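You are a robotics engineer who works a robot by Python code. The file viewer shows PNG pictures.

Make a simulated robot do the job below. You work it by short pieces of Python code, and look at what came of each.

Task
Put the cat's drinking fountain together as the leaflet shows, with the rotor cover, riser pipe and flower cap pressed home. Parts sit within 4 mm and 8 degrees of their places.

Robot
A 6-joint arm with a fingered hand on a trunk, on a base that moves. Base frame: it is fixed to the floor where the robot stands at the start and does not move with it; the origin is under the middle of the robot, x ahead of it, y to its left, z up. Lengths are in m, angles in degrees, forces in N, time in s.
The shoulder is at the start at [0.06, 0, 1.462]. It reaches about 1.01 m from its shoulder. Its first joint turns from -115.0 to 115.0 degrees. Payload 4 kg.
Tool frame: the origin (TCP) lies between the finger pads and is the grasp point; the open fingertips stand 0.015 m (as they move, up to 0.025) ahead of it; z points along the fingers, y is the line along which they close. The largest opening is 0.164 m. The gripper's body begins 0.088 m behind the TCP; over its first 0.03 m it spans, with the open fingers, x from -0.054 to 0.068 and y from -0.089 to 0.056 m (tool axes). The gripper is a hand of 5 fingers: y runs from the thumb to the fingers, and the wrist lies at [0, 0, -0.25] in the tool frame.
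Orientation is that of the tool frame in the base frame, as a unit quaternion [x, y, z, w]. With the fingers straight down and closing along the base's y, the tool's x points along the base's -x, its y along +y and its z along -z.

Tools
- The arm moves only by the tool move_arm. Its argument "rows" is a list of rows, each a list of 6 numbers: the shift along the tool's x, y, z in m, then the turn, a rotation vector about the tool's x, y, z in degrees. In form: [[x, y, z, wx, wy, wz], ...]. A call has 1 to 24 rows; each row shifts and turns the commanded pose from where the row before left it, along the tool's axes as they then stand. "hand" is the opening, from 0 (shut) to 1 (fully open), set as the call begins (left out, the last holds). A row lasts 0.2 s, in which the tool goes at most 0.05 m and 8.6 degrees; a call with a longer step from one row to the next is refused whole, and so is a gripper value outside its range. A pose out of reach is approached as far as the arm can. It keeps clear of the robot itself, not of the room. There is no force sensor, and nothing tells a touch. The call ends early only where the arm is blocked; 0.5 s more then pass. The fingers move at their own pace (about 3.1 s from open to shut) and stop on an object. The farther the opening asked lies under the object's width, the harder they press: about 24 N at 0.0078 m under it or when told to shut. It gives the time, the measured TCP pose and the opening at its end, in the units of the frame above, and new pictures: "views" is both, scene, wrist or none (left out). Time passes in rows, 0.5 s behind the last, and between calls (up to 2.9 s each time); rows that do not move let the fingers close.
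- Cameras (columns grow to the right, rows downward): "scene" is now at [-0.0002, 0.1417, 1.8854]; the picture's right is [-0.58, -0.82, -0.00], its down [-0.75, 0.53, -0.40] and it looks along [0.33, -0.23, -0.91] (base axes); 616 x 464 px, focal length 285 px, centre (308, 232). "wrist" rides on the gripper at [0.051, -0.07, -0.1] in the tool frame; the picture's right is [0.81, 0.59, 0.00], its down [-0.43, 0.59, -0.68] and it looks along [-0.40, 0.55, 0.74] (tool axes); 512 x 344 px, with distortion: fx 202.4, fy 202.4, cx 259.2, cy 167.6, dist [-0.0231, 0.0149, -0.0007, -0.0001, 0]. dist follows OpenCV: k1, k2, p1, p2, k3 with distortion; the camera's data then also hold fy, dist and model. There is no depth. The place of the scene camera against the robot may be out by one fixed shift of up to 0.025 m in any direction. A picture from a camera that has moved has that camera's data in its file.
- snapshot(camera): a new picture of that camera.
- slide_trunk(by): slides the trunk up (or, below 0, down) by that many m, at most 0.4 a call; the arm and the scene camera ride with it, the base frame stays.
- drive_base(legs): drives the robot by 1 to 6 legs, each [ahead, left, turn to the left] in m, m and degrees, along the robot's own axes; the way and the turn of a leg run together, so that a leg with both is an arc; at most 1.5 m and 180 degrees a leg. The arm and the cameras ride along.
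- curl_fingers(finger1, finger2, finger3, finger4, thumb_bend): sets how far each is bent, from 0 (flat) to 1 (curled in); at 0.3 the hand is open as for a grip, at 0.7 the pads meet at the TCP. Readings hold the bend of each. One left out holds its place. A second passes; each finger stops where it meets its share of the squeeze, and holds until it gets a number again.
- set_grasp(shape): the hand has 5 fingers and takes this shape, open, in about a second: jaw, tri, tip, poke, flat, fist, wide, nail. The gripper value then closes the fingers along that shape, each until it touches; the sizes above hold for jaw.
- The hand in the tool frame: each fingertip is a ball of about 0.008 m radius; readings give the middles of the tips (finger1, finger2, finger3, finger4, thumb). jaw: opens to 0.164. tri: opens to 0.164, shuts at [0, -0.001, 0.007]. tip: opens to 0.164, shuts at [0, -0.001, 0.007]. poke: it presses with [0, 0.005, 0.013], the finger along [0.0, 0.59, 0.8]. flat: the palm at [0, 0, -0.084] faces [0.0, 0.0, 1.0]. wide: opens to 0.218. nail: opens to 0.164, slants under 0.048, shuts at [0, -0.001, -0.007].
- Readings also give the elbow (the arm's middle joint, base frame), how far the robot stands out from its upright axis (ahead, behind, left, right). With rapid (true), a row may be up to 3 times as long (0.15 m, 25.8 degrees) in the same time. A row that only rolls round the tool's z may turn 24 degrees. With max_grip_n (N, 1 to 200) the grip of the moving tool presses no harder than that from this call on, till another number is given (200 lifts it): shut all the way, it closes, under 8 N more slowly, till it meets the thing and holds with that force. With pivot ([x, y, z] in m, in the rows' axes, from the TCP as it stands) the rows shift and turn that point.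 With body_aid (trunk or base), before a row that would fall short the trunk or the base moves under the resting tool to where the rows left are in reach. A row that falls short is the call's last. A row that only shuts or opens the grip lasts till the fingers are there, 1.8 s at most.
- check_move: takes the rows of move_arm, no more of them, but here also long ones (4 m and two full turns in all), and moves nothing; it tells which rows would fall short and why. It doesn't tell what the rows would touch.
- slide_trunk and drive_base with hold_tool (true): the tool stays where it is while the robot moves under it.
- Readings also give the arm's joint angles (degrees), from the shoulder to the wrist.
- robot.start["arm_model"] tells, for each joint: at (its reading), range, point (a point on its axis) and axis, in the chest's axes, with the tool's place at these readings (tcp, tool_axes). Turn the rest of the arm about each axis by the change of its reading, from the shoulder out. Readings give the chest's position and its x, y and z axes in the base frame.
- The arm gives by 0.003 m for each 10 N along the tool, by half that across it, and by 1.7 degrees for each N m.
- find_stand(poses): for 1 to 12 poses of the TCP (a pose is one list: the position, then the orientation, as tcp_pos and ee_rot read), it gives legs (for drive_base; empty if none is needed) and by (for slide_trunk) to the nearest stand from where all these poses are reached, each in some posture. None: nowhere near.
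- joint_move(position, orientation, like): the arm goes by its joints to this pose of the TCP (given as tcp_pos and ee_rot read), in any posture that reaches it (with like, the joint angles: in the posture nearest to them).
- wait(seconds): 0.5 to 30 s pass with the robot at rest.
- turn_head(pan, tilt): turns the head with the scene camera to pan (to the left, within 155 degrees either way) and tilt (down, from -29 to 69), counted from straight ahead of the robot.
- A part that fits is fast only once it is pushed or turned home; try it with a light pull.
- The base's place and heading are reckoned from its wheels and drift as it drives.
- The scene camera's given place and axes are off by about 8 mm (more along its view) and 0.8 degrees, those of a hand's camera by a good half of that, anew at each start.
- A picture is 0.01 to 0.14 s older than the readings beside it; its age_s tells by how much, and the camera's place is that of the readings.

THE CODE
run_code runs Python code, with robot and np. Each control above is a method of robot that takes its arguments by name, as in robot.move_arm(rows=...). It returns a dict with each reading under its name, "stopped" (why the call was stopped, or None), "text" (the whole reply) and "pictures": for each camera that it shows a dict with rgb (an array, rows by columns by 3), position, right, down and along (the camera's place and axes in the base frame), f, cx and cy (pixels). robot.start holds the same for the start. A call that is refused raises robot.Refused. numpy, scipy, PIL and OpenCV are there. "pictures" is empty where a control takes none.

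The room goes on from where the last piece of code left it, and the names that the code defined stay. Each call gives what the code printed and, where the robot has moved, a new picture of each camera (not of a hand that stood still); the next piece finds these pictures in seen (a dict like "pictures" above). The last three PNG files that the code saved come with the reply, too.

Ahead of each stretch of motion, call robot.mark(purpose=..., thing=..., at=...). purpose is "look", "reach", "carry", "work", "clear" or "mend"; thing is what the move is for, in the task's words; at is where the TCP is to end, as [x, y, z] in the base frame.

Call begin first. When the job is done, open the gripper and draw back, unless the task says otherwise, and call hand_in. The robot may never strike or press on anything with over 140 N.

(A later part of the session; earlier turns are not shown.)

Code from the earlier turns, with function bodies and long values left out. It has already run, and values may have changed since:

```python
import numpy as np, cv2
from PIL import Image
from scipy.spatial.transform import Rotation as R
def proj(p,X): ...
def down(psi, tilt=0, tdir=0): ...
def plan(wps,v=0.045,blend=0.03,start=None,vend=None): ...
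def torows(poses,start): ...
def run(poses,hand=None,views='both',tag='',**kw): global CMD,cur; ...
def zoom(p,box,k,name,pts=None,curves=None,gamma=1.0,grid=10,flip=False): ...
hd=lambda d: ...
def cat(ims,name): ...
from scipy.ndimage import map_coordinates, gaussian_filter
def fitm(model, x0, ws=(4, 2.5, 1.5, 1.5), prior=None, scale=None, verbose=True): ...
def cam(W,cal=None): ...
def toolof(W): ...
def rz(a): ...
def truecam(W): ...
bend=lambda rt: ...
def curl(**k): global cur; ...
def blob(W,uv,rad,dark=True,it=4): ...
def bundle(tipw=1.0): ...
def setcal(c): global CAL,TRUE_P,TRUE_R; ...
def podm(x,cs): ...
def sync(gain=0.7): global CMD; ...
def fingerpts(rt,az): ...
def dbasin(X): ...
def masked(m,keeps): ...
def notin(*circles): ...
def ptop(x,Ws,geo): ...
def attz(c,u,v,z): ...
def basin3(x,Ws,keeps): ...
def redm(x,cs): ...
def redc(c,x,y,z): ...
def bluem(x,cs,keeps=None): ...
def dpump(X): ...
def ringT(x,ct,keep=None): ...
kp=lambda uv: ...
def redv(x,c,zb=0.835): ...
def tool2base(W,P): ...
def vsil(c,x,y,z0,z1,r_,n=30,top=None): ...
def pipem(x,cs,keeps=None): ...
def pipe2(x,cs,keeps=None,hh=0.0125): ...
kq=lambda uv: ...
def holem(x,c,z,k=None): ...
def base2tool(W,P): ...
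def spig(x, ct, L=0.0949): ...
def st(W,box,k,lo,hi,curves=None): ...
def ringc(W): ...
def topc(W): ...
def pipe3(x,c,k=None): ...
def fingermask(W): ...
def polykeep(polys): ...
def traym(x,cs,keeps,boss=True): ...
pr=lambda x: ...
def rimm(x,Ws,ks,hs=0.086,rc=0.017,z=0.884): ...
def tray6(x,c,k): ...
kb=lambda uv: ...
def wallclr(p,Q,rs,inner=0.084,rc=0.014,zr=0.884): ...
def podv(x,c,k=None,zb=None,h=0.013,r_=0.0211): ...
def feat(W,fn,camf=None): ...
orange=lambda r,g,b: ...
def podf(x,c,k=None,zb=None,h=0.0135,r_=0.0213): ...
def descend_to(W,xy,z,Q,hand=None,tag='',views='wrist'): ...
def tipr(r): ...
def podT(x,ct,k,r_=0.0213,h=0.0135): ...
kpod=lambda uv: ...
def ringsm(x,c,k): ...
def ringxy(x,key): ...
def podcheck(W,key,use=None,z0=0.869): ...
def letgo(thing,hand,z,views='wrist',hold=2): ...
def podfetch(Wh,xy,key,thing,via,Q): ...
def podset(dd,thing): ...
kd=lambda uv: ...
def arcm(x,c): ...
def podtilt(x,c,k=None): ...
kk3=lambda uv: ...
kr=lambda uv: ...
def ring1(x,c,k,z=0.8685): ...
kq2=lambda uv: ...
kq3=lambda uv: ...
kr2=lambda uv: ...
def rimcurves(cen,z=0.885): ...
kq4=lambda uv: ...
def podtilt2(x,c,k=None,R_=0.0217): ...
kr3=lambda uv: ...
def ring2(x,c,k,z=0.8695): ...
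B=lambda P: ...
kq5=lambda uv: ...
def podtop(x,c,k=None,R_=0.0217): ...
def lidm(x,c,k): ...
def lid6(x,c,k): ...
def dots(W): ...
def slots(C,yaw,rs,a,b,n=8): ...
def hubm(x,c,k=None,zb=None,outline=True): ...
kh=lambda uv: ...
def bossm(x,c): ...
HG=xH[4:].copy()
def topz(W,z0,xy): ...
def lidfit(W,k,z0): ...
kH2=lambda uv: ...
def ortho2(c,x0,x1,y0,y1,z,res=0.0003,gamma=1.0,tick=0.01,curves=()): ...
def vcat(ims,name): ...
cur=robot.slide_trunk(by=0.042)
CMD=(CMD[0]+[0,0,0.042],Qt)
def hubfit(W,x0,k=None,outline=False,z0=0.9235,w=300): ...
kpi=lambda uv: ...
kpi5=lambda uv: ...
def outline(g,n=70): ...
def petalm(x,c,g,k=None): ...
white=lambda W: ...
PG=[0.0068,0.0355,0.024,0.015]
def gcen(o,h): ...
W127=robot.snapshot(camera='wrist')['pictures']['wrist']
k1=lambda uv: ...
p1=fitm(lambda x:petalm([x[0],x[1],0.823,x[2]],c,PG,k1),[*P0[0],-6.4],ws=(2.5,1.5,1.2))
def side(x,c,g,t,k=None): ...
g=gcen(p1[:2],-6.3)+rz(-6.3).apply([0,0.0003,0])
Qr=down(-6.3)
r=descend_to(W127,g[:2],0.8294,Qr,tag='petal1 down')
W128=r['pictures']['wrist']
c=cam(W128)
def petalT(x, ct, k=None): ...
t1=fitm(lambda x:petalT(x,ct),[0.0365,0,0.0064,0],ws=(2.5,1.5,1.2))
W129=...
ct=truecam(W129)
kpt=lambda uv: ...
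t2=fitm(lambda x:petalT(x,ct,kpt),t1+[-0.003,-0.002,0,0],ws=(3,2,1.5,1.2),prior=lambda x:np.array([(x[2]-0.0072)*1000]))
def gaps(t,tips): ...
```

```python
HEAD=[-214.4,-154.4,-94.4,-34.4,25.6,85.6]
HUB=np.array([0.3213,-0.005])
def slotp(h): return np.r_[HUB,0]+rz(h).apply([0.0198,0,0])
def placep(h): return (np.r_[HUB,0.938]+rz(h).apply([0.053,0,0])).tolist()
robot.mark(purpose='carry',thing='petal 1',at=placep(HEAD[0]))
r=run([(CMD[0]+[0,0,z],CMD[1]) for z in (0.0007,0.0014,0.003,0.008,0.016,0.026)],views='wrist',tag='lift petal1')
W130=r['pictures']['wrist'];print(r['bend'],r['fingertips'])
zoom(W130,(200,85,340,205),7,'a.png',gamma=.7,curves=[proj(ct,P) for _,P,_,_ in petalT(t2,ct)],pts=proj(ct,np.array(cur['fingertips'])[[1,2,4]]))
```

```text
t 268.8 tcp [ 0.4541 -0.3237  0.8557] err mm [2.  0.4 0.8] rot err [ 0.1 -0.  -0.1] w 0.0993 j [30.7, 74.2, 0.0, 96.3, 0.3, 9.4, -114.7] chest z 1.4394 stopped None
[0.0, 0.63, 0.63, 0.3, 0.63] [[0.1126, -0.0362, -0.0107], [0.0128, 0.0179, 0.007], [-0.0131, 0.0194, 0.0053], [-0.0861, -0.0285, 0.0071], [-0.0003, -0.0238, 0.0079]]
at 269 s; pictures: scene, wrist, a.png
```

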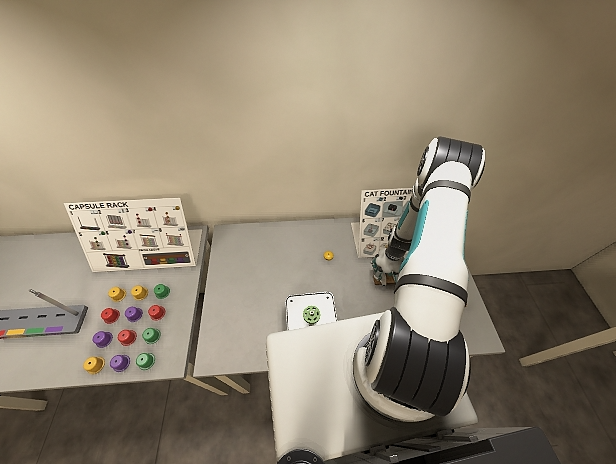

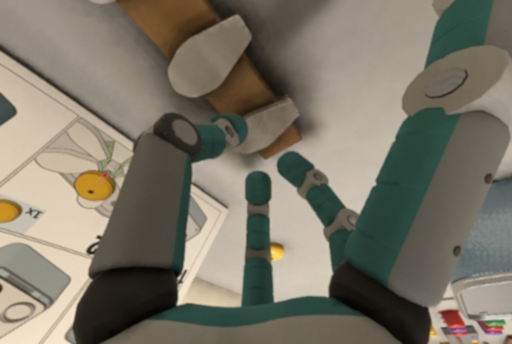

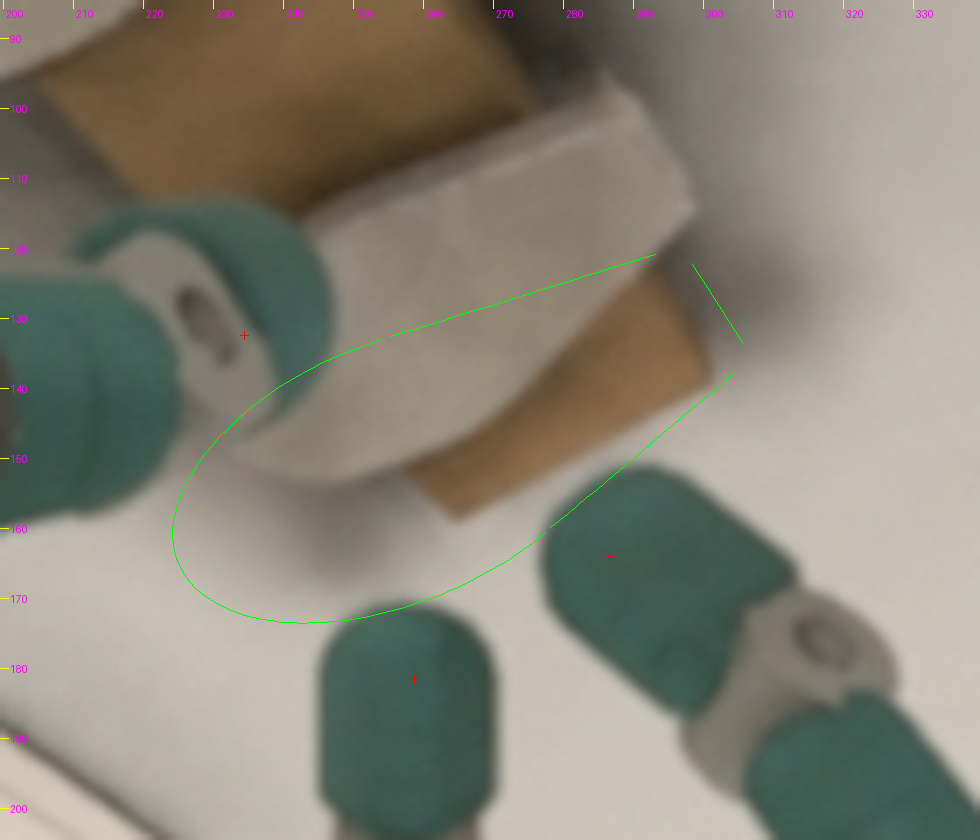

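```python
c=cam(W130)
k2=lambda uv:(uv[:,0]>249)|(uv[:,1]>149)
p1=fitm(lambda x:petalm([x[0],x[1],0.823,x[2]],c,PG,k2),[p1[0]+0.001,p1[1]-0.003,-6.4],ws=(3,2,1.2))
robot.mark(purpose='mend',thing='petal 1',at=[0.453,-0.326,0.83])
curl(finger2=bend(0.029),finger3=bend(0.029),thumb_bend=bend(0.030))
Qr=down(p1[2]);g=gcen(p1[:2],p1[2])+rz(p1[2]).apply([0,0.001,0])
r=descend_to(W130,g[:2],0.8296,Qr,tag='petal1 down2');W131=r['pictures']['wrist'];print(r['fingertips'],toolof(W131)[0])
t1=fitm(lambda x:petalT(x,ct),[0.0365,-0.001,0.007,0],ws=(2.5,1.5,1.2)) if 0 else fitm(lambda x:petalT(x,truecam(W131)),[0.0365,-0.001,0.007,0],ws=(2.5,1.5,1.2))
if abs(t1[1]+0.001)<0.003 and t1[2]<0.0085:
    curl(finger2=bend(0.017),finger3=bend(0.017),thumb_bend=bend(0.012))
    W132=robot.snapshot(camera='wrist')['pictures']['wrist'];print(cur['fingertips']);ct=truecam(W132)
    t2=fitm(lambda x:petalT(x,ct,kpt),t1,ws=(3,2,1.5,1.2),prior=lambda x:np.array([(x[2]-0.0072)*3000]));print(gaps(t2,cur['fingertips']))
    zoom(W132,(200,95,340,205),7,'a.png',gamma=.7,curves=[proj(ct,P) for _,P,_,_ in petalT(t2,ct)])
```

```text
fit [ 0.4161 -0.3227 -1.9074] n 86 med res px 0.29
t 269.9 bend [0.0, 0.59, 0.59, 0.3, 0.59] tips r [118.3  30.1  30.8  90.7  31.5] z [-10.7   6.9   6.4   7.1   7.6]
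t 271.1 tcp [ 0.4544 -0.3264  0.8301] err mm [ 2.1 -1.1  1.3] rot err [ 0.   0.2 -0.2] w 0.0982 j [30.8, 78.3, 0.0, 92.3, 0.1, 9.5, -118.9] chest z 1.4394 stopped None
[[0.1126, -0.0362, -0.0107], [0.0178, 0.0255, 0.0074], [-0.0182, 0.0249, 0.0064], [-0.0861, -0.0285, 0.0071], [-0.0001, -0.0315, 0.0076]] [ 0.4536 -0.3239  0.8295]
fit [0.0358 0.001  0.0074 2.4659] n 108 med res px 0.08
t 272.3 bend [0.0, 0.61, 0.62, 0.3, 0.67] tips r [118.3  27.3  23.4  90.7  19.5] z [-10.7   7.3   7.9   7.1  10.1]
[[0.1126, -0.0362, -0.0107], [0.0165, 0.0218, 0.0073], [-0.0127, 0.0196, 0.0079], [-0.0861, -0.0285, 0.0071], [0.0002, -0.0195, 0.0101]]
fit [ 0.0375 -0.0013  0.0042  0.316 ] n 67 med res px 0.3
[(np.float64(10.5), np.float64(-3.1)), (np.float64(8.6), np.float64(-3.7)), (np.float64(3.1), np.float64(-5.9))]
at 272 s; pictures: scene, wrist, a.png
```

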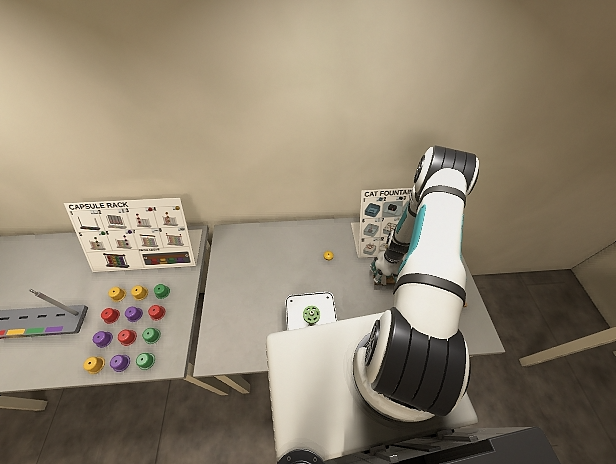

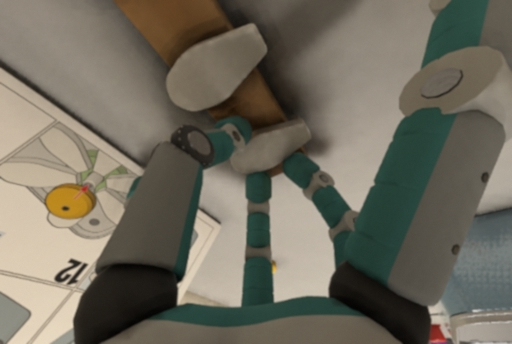

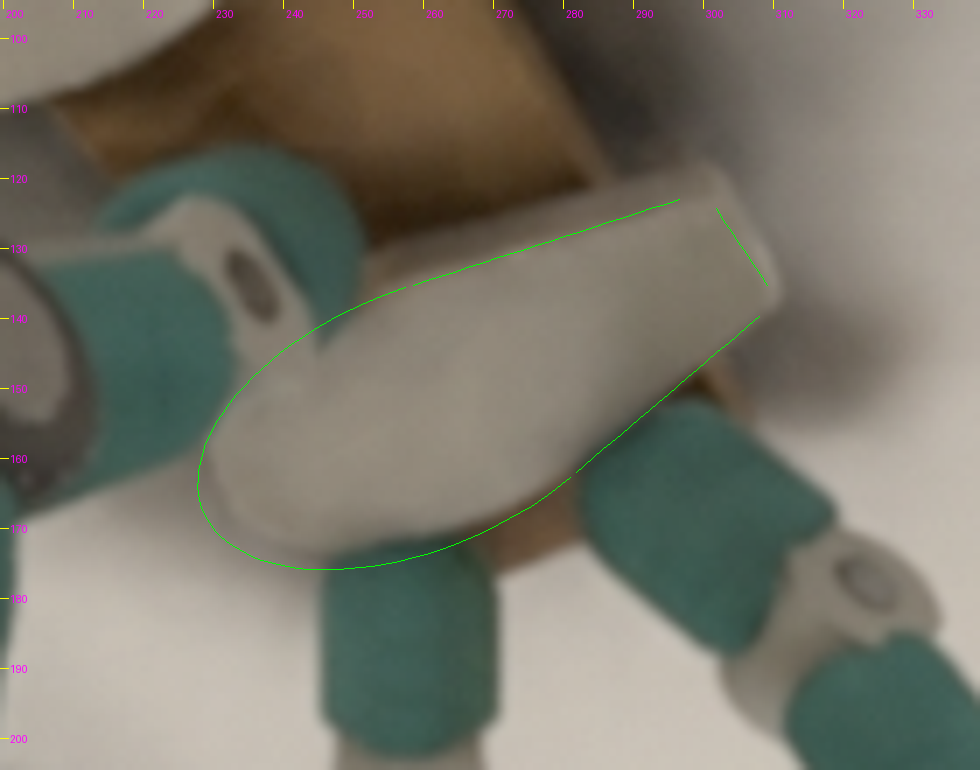

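```python
robot.mark(purpose='carry',thing='petal 1',at=placep(HEAD[0]))
print(cur['tcp_pos'])
r=run([(CMD[0]+[0,0,z],CMD[1]) for z in (0.001,0.003,0.008,0.016,0.026)],views='wrist',tag='lift petal1')
W133=r['pictures']['wrist'];print(r['bend'],r['fingertips'])
zoom(W133,(200,85,340,205),7,'a.png',gamma=.7,pts=proj(ct,np.array(cur['fingertips'])[[1,2,4]]))
```

```text
[0.4555, -0.3292, 0.8317]
t 273.9 tcp [ 0.4538 -0.3256  0.856 ] err mm [ 1.5 -0.3  1.2] rot err [ 0.   0.  -0.3] w 0.0997 j [30.8, 74.2, 0.0, 96.0, 0.0, 9.8, -118.8] chest z 1.4386 stopped None
[0.0, 0.61, 0.62, 0.3, 0.69] [[0.1126, -0.0362, -0.0107], [0.0153, 0.0208, 0.0076], [-0.0127, 0.0196, 0.0079], [-0.0861, -0.0285, 0.0071], [0.0004, -0.0192, 0.0109]]
at 274 s; pictures: scene, wrist, a.png
```

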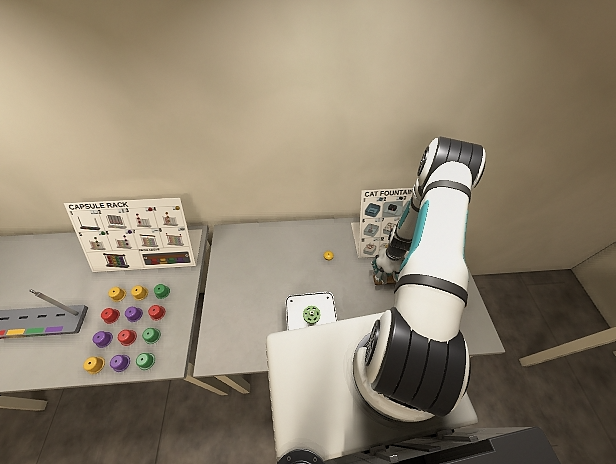

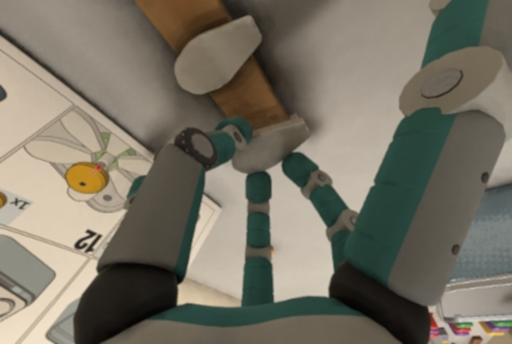

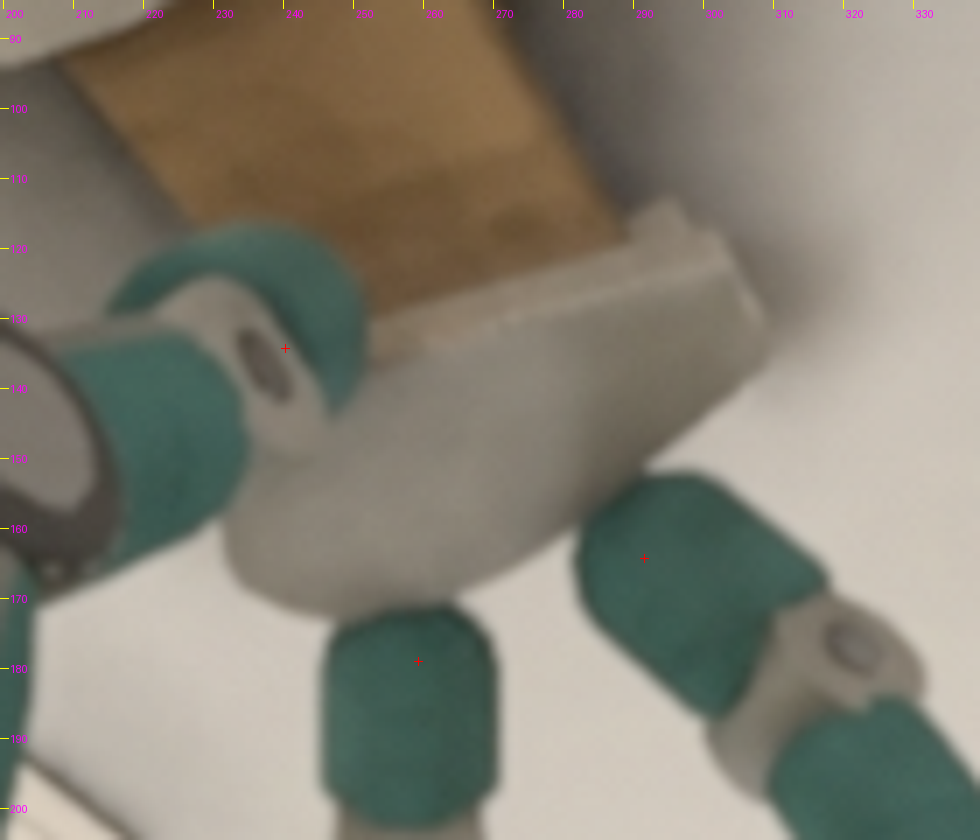

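```python
def Rpet(x): return rz(x[3])*(R.from_euler('yx',[x[4],x[5]],degrees=True) if len(x)>4 else R.identity())*R.from_euler('y',180,degrees=True)
def pet6(x,ct,k=None,kb=None):
    Rr=Rpet(x);o=np.array(x[:3]);L=outline(PG)
    out=[(ct,o+Rr.apply(P),None,k) for P in L]
    near=L[2] if (Rr.apply([0,-1,0])@(ct['position']-o))>0 else L[0]
    out.append((ct,o+Rr.apply(near-[0,0,0.008]),None,k))
    return out
def tabc(x,s0=0.0015,s1=0.0055,w=0.005,L=0.0105):
    Rr=Rpet(x);o=np.array(x[:3]);z0=-0.008;z1=z0-L
    return [o+Rr.apply(np.array(q)) for q in([[s0,-w,z0],[s0,-w,z1],[s1,-w,z1],[s1,-w,z0]],[[s0,-w,z1],[s0,w,z1],[s0,w,z0]])]
kpt2=lambda uv:~(((uv[:,0]<255)&(uv[:,1]<162))|((uv[:,1]>167)&(uv[:,0]>245)&(uv[:,0]<268))|((uv[:,0]>279)&(uv[:,0]<294)&(uv[:,1]>148)))
for W in(W128,W131):
    ct=truecam(W);fitm(lambda x:pet6(x,ct,kpt2),np.r_[t1,0,0],ws=(2.5,1.5,1.2,1.2))
ct=truecam(W133)
t3=fitm(lambda x:pet6(x,ct,kpt2),np.r_[t1,0,0],ws=(3,2,1.5,1.2,1.2));print(gaps(t3,cur['fingertips']))
cat([zoom(W133,(220,105,320,185),9,None,gamma=.7,curves=[proj(ct,P) for _,P,_,_ in pet6(t3,ct)]),zoom(W133,(280,105,315,145),18,None,gamma=.7,curves=[proj(ct,P) for P in tabc(t3)])],'a.png')
Qn=toolof(W131)[1];print('level normal in tool',Qn.inv().apply([0,0,1]))
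```

```text
fit [ 0.0361  0.0046  0.0127  2.2335 -3.4714 -2.9235] n 88 med res px 0.1
fit [ 0.0357  0.0061  0.0144  8.4099 -8.1131  0.0123] n 89 med res px 0.15
fit [ 0.0361  0.0062  0.0151  4.7475 -4.1026  3.1651] n 82 med res px 0.2
[(np.float64(4.0), np.float64(7.5)), (np.float64(4.1), np.float64(7.2)), (np.float64(7.6), np.float64(4.2))]
level normal in tool [ 0.0029  0.0014 -1.    ]
at 274 s; pictures: a.png
```

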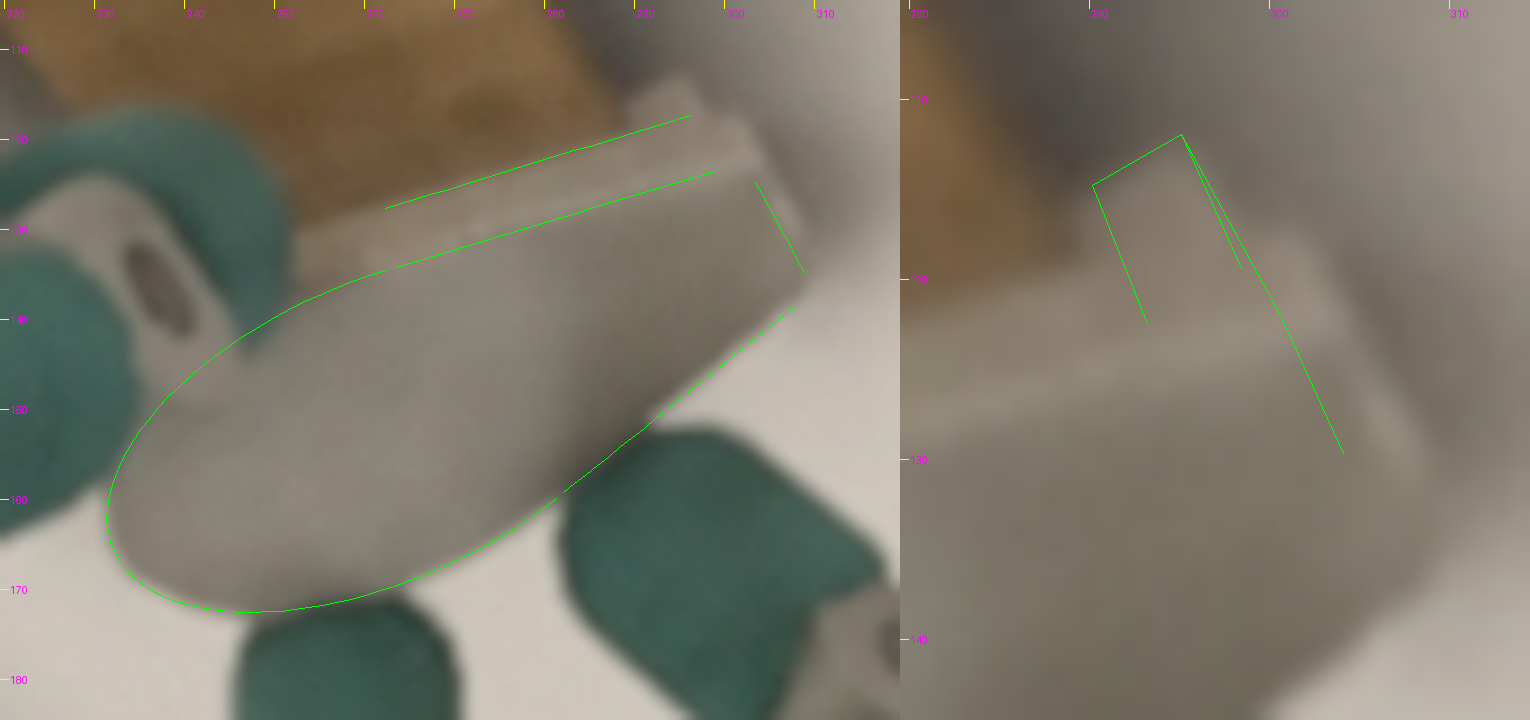

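```python
def stretch(W,box,k,curves=None,pts=None,p=(1,99.5),grid=10):
    x0,y0,x1,y1=box;a=W['rgb'][y0:y1,x0:x1].astype(float);lo,hi=np.percentile(a,p)
    d=dict(W);d['rgb']=(np.clip((W['rgb'].astype(float)-lo)/(hi-lo),0,1)*255).astype(np.uint8);return zoom(d,box,k,None,curves=curves,pts=pts,grid=grid)
ct=truecam(W131)
tl=fitm(lambda x:pet6(np.r_[x,0,0],ct,kpt2),t1,ws=(2,1.5,1.2))
ct=truecam(W133)
t4=fitm(lambda x:pet6(np.r_[x,0,0],ct,kpt2),t1,ws=(3,2,1.5,1.2))
vcat([stretch(W,(220,105,320,182),8,curves=[proj(ct,P) for _,P,_,_ in pet6(np.r_[tl,0,0],ct)]) for W in(W131,W133)],'a.png')
vcat([stretch(W132,(220,105,320,182),8),stretch(W133,(220,105,320,182),8,curves=[proj(ct,P) for _,P,_,_ in pet6(np.r_[t4,0,0],ct)]+[proj(ct,P) for P in tabc(np.r_[t4,0,0])])],'b.png')
```

```text
fit [0.0353 0.0017 0.0082 2.5984] n 89 med res px 0.21
fit [0.0354 0.0043 0.0125 1.9035] n 79 med res px 0.19
at 274 s; pictures: a.png, b.png
```

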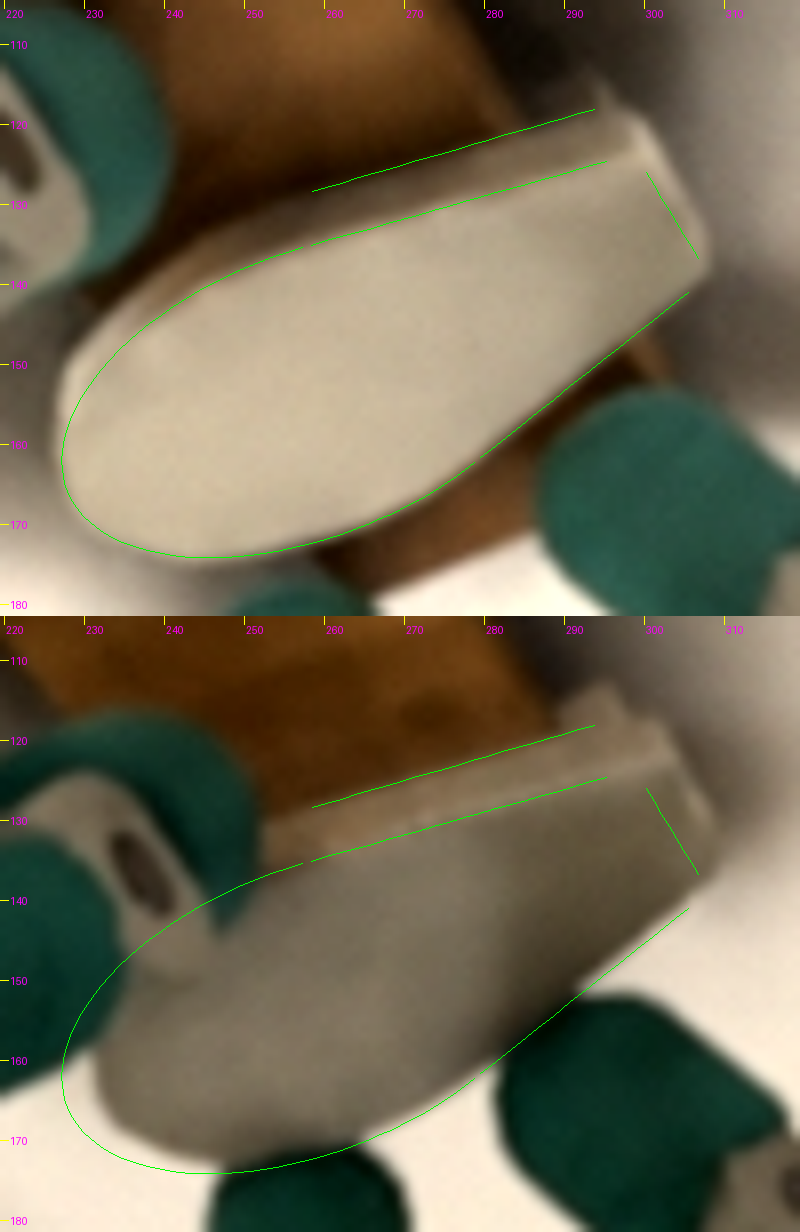

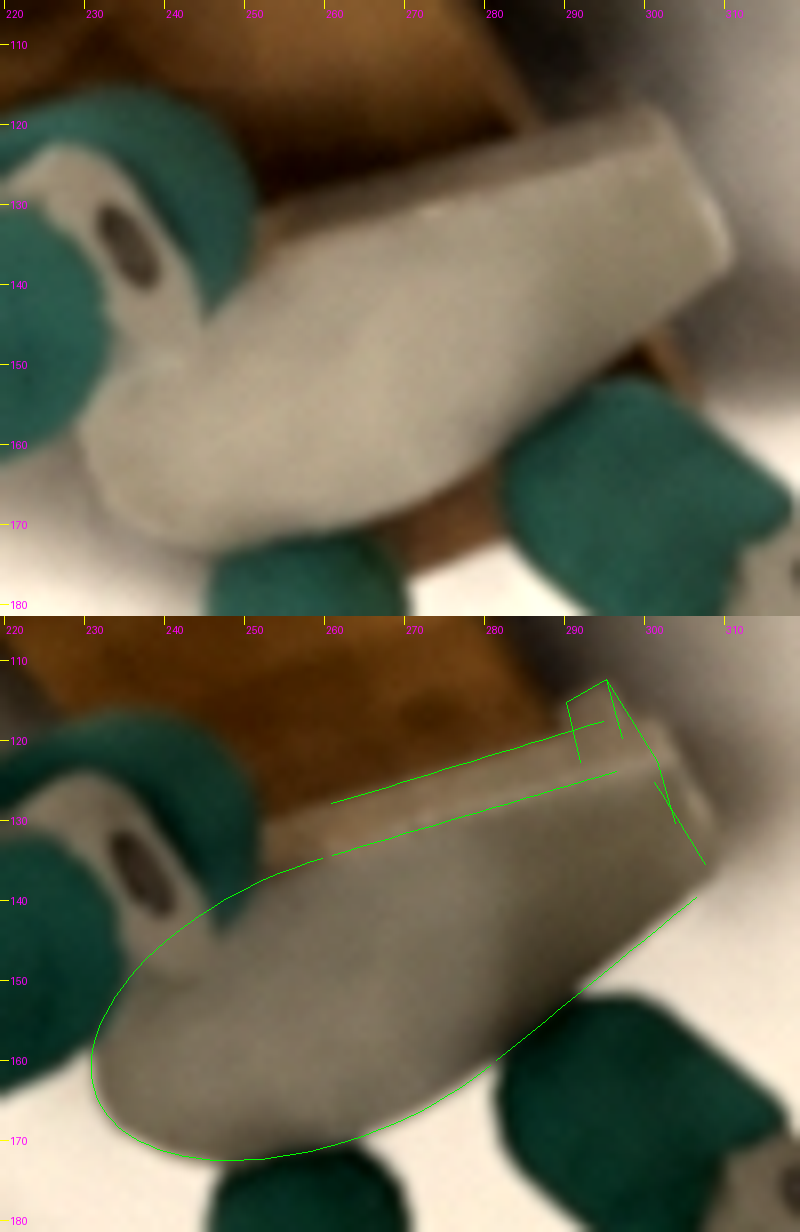

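```python
def lin(W): 
    d={k:v for k,v in W.items() if k!='_f'};d['_f']=gaussian_filter(255*1.6*(W['rgb']/255.)**2.2,(0.5,0.5,0));return d
for W,z in((W131,None),(W133,None)):
    ctl=truecam(lin(W));fitm(lambda x:pet6(np.r_[x,0,0],ctl,kpt2),t4,ws=(3,2,1.5,1.2))
ZP=0.0098
t5=fitm(lambda x:pet6([x[0],x[1],ZP,x[2],0,0],ctl,kpt2),[0.0358,0.0025,2],ws=(2,1.5,1.2));t5=np.array([t5[0],t5[1],ZP,t5[2],0,0])
def tabT(t,s=0.0037,L=0.0105): return np.array(t[:3])+Rpet(t).apply([s,0,-0.008-L])
def Qfor(t,h):
    Q=down(h);return down(h+(h-hd(Q.apply(Rpet(t).apply([1,0,0])))+180)%360-180)
print(tabT(t5))
h=HEAD[0];Q1=Qfor(t5,h);psi1=h+t5[3];print(hd(Q1.apply(Rpet(t5).apply([1,0,0]))),psi1,np.degrees((Q1*down(psi1).inv()).magnitude()))
ph=slotp(h)+[0,0,0.923+0.006]-Q1.apply(tabT(t5))-[0.001,0,0.0006];print(ph)
wps=[(np.array([0.445,-0.31,0.915]),down(-12)),(np.array([0.385,-0.19,0.975]),down(-75)),(np.array([0.33,-0.07,0.988]),down(-150)),(ph+[0,0,0.027],down(psi1+4)),(ph,Q1)]
ps=plan(wps,0.062,0.03,vend=0.008);print(len(ps),robot.check_move(rows=torows(ps[:24],CMD))['text'][:200])
```

```text
fit [0.0349 0.0022 0.0089 2.5725] n 88 med res px 0.23
fit [0.0358 0.004  0.0117 2.0456] n 81 med res px 0.18
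fit [0.0368 0.0033 2.8042] n 84 med res px 0.27
[0.0331 0.0031 0.0283]
145.59999999999994 -211.5958342208478 1.2722218725854067e-14
[0.2773 0.0262 0.9567]
23 every row is in reach
fingertips at the last pose, as now bent (base frame): [[0.393, -0.002, 0.968], [0.281, 0.0, 0.949], [0.258, 0.016, 0.949], [0.22, 0.095, 0.95], [0.289, 0.042, 0.946]]
at 274 s; pictures: scene, wrist
```

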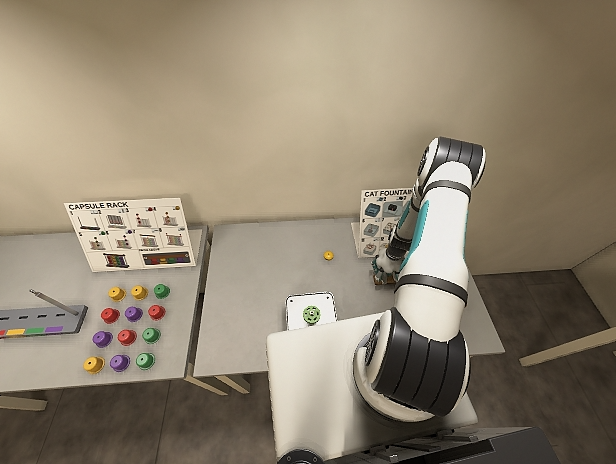

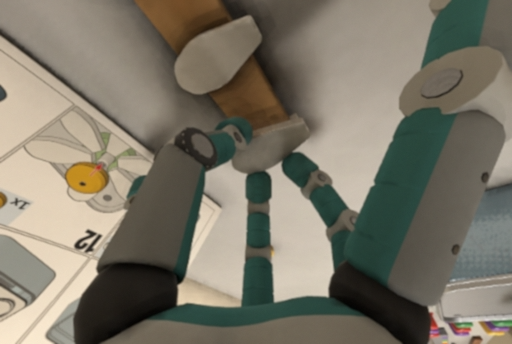

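```python
r=run(ps,views='both',tag='petal1 over slot',rapid=True);W134=r['pictures']['wrist'];print(r['fingertips'],toolof(W134)[0])
c=cam(W134);ct=truecam(W134)
zoom(W134,(215,50,400,200),6,'a.png',gamma=.8,curves=[proj(c,P) for _,P,_,_ in hubm([*HUB,0.923,-34.4,*HG],c)]+[proj(ct,P) for P in tabc(t5)])
```

```text
t 279.4 tcp [0.2789 0.0263 0.9584] err mm [1.6 0.1 1.7] rot err [ 0.3  0.2 -0.1] w 0.0997 j [-27.8, 55.3, 0.0, 139.4, -1.4, -14.8, 150.8] chest z 1.4398 stopped None
[[0.1126, -0.0362, -0.0107], [0.0153, 0.0208, 0.0076], [-0.0127, 0.0196, 0.0079], [-0.0861, -0.0285, 0.0071], [-0.0001, -0.0192, 0.0101]] [0.277  0.0258 0.9575]
at 279 s; pictures: scene, wrist, a.png
```

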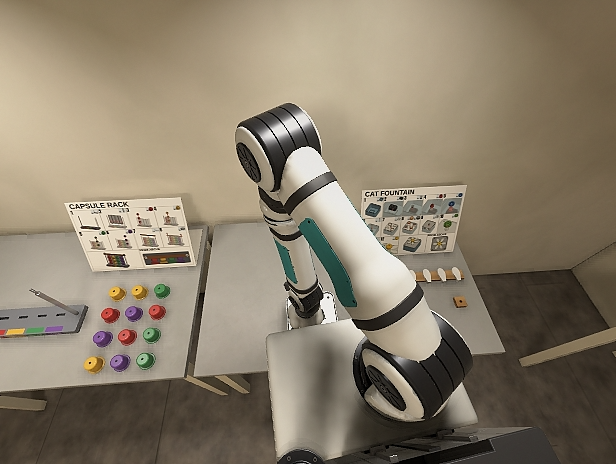

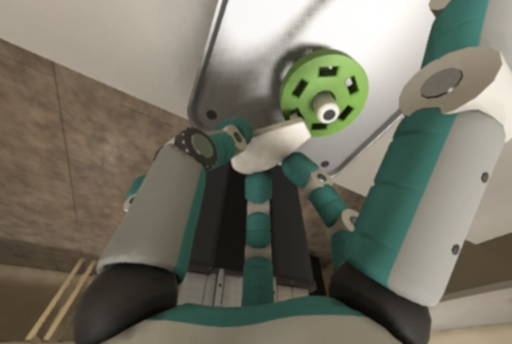

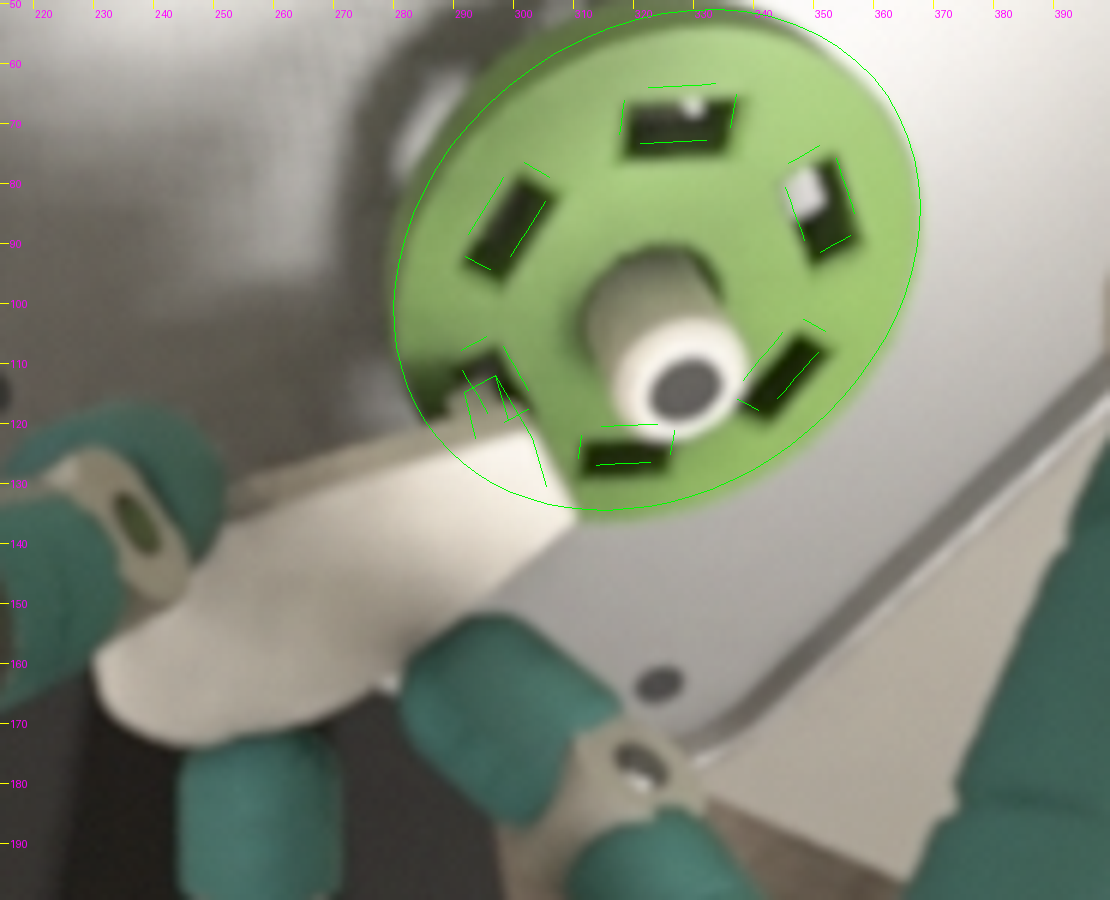

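```python
def inhub(c,hx,h,rs=(0,)):
    return None
def hubfit2(W,x0,skip=(),z0=0.923,w=500,ws=(3,2,1.2,1.2)):
    c=cam(W)
    uvp=proj(c,np.array([[x0[0],x0[1],z] for z in np.linspace(0.923,0.941,5)]))
    def k(uv): return np.min(np.linalg.norm(uv[:,None]-uvp[None],axis=2),1)>14.5
    def m(x):
        S=hubm([x[0],x[1],x[2],x[3],*HG],c,k,None,False)
        return [s for i,s in enumerate(S) if not any(abs((x[3]+60*(i//4)-hh+180)%360-180)<20 for hh in skip)]
    return fitm(m,[x0[0],x0[1],z0,x0[2]],ws=ws,prior=lambda x:np.array([(x[2]-z0)*w]))
hx=hubfit2(W134,[0.3205,-0.006,-34.4],skip=[HEAD[0]])
kpt3=lambda uv:kpt2(uv)
t6=fitm(lambda x:pet6(np.r_[x,0,0],ct,kpt3),t5[:4],ws=(2,1.5,1.2))
t7=fitm(lambda x:pet6([x[0],x[1],ZP,x[2],0,0],ct,kpt3),[t5[0],t5[1],t5[3]],ws=(2,1.5,1.2));t7=np.array([t7[0],t7[1],ZP,t7[2],0,0])
def slotof(hx,h):
    hh=hx[3]+60*round((h-hx[3])/60);return np.array(hx[:3])+rz(hh).apply([HG[2],0,0]),hh
sp,hh=slotof(hx,HEAD[0]);print('slot in tool',base2tool(W134,sp)*1000,'tab',tabT(t7)*1000,tabT(np.r_[t6,0,0])*1000,'slot heading',hh,'petal heading',hd(toolof(W134)[1].apply(Rpet(t7).apply([1,0,0]))))
cat([stretch(W134,(278,100,318,142),16),stretch(W134,(278,100,318,142),16,curves=[proj(c,P) for _,P,_,_ in hubm([*hx,*HG],c)]+[proj(ct,P) for P in tabc(t7)]+[proj(ct,P) for _,P,_,_ in pet6(t7,ct)])],'a.png')
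```

```text
fit [  0.3203  -0.0057   0.9242 -34.5414] n 102 med res px 0.11
fit [0.0375 0.0015 0.0087 0.7262] n 86 med res px 0.27
fit [0.0369 0.002  0.5078] n 87 med res px 0.21
slot in tool [33.8729  3.133  33.0924] tab [33.2044  1.9726 28.3   ] [33.8463  1.459  27.1967] slot heading -214.5413830393658 petal heading 147.898048613448
at 279 s; pictures: a.png
```

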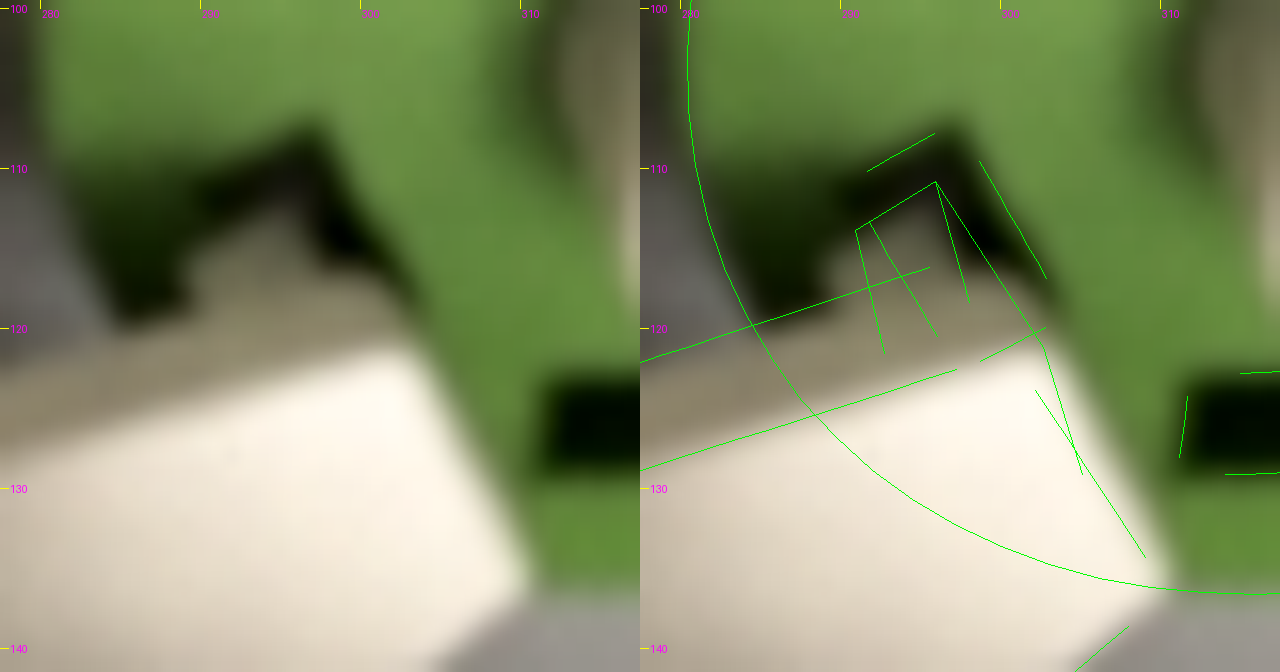

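```python
def nudge(dt,dpsi=0,piv=None):
    p,Q=CMD;Q2=rz(dpsi)*Q;piv=np.zeros(3) if piv is None else np.array(piv)
    return p+Q.apply(dt)+Q.apply(piv)-Q2.apply(piv),Q2
pa,Qa_=nudge([0.0019,0.0012,0.0],-1.3,[0.032,0.002,0])
r=run([(pa+[0,0,-0.002],Qa_),(pa+[0,0,-0.0035],Qa_)],views='wrist',tag='petal1 near');W135=r['pictures']['wrist'];c=cam(W135);ct=truecam(W135)
hx=hubfit2(W135,[hx[0],hx[1],hx[3]],skip=[HEAD[0]],z0=0.924)
sp,hh=slotof(hx,HEAD[0]);print('slot in tool',base2tool(W135,sp)*1000)
cat([stretch(W135,(278,100,318,142),16),stretch(W135,(278,100,318,142),16,curves=[proj(c,P) for _,P,_,_ in hubm([*hx,*HG],c)]+[proj(ct,P) for P in tabc(t7,0.0022,0.0072,0.005,0.010)])],'a.png')
```

```text
t 280.2 tcp [0.2806 0.0239 0.9534] err mm [ 1.8 -0.9  0.2] rot err [ 0.1 -0.  -0.1] w 0.0997 j [-27.5, 56.1, 0.0, 139.0, -0.4, -15.2, 150.9] chest z 1.4398 stopped None
fit [  0.3213  -0.006    0.9239 -34.3625] n 103 med res px 0.1
slot in tool [31.3285  1.5915 29.4384]
at 280 s; pictures: scene, wrist, a.png
```

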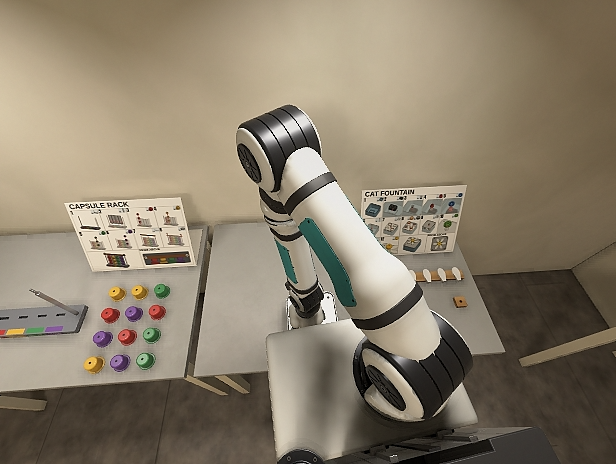

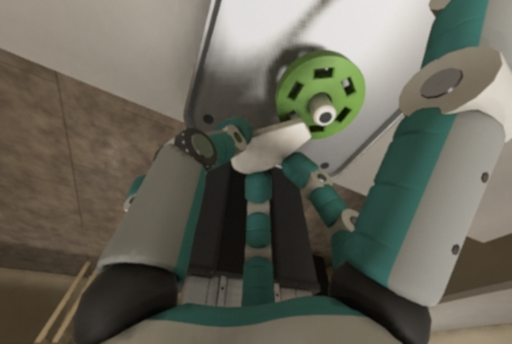

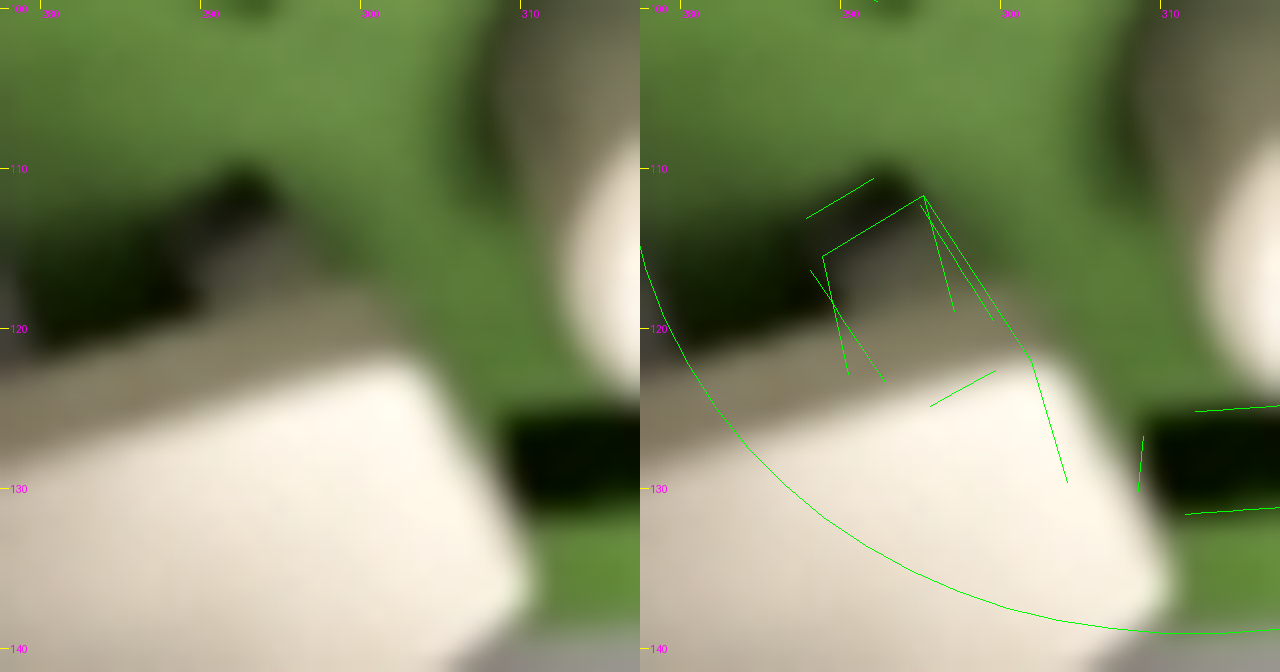

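```python
pa,Qa_=nudge([-0.0007,-0.0003,0.0])
r=run([(pa+[0,0,-z],Qa_) for z in(0.0003,0.002,0.0045)],views='wrist',tag='petal1 enter');W136=r['pictures']['wrist'];c=cam(W136);ct=truecam(W136)
hx=hubfit2(W136,[hx[0],hx[1],hx[3]],skip=[HEAD[0]],z0=0.924)
sp,hh=slotof(hx,HEAD[0]);print('slot in tool',base2tool(W136,sp)*1000,r['fingertips'])
cat([stretch(W,(222,100,322,180),7,curves=[proj(ct,P) for _,P,_,_ in pet6(t7,ct)]) for W in(W135,W136)],'a.png')
```

```text
t 281.0 tcp [0.2799 0.0258 0.9492] err mm [1.6 0.4 0.5] rot err [0. 0. 0.] w 0.0997 j [-27.7, 56.8, 0.0, 138.6, -0.3, -15.5, 151.0] chest z 1.4398 stopped None
fit [  0.3216  -0.0054   0.9233 -34.3091] n 101 med res px 0.14
slot in tool [32.4422  1.7383 25.6728] [[0.1126, -0.0362, -0.0107], [0.0153, 0.0208, 0.0076], [-0.0127, 0.0196, 0.0079], [-0.0861, -0.0285, 0.0071], [-0.0001, -0.0192, 0.0101]]
at 281 s; pictures: scene, wrist, a.png
```

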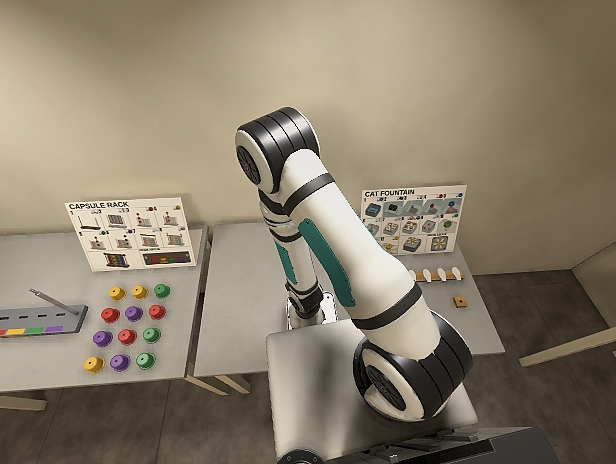

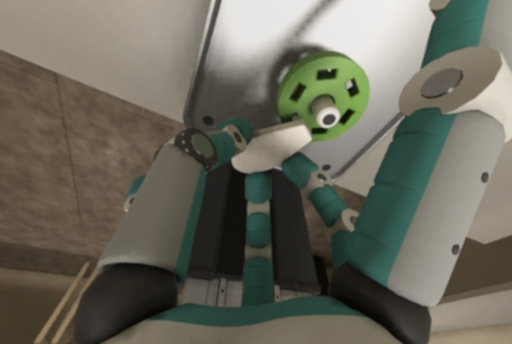

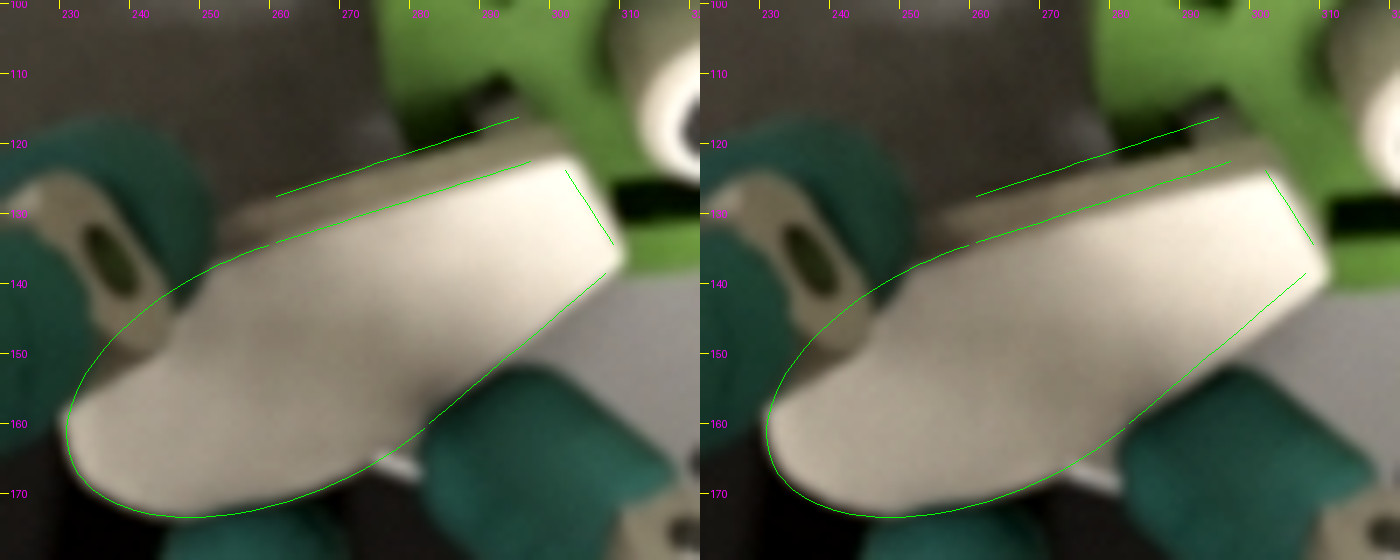

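```python
def stretch2(W,box,k,lo,hi,curves=None,pts=None,ch=None):
    d=dict(W);a=W['rgb'].astype(float)
    if ch is not None: a=np.dstack([ch(a)]*3)
    d['rgb']=(np.clip((a-lo)/(hi-lo),0,1)*255).astype(np.uint8);return zoom(d,box,k,None,curves=curves,pts=pts,grid=5)
def slotrect(hx,h,a=0.006,b=0.003):
    sp,hh=slotof(hx,h);return np.array([sp+rz(hh).apply([sx*b,sy*a,0]) for sx,sy in((1,1),(-1,1),(-1,-1),(1,-1),(1,1))])
hxs={}
for nm,W in(('134',W134),('135',W135),('136',W136)):
    hxs[nm]=hubfit2(W,[0.321,-0.0057,-34.4],skip=[HEAD[0]],z0=0.9238)
box=(282,104,306,128)
vcat([cat([stretch2(W,box,22,10,130,curves=[proj(cam(W),slotrect(hxs[nm],HEAD[0]))]) for nm,W in(('134',W134),('135',W135),('136',W136))],'t.png') or Image.open('t.png'),cat([stretch2(W,box,22,10,100,ch=lambda a:a[...,2]) for nm,W in(('134',W134),('135',W135),('136',W136))],'t2.png') or Image.open('t2.png')],'a.png')
```

```text
fit [  0.3203  -0.0056   0.9242 -34.5775] n 103 med res px 0.11
fit [  0.3213  -0.006    0.9238 -34.3661] n 103 med res px 0.1
fit [  0.3216  -0.0054   0.9233 -34.3101] n 101 med res px 0.14
at 281 s; pictures: t.png, t2.png, a.png
```

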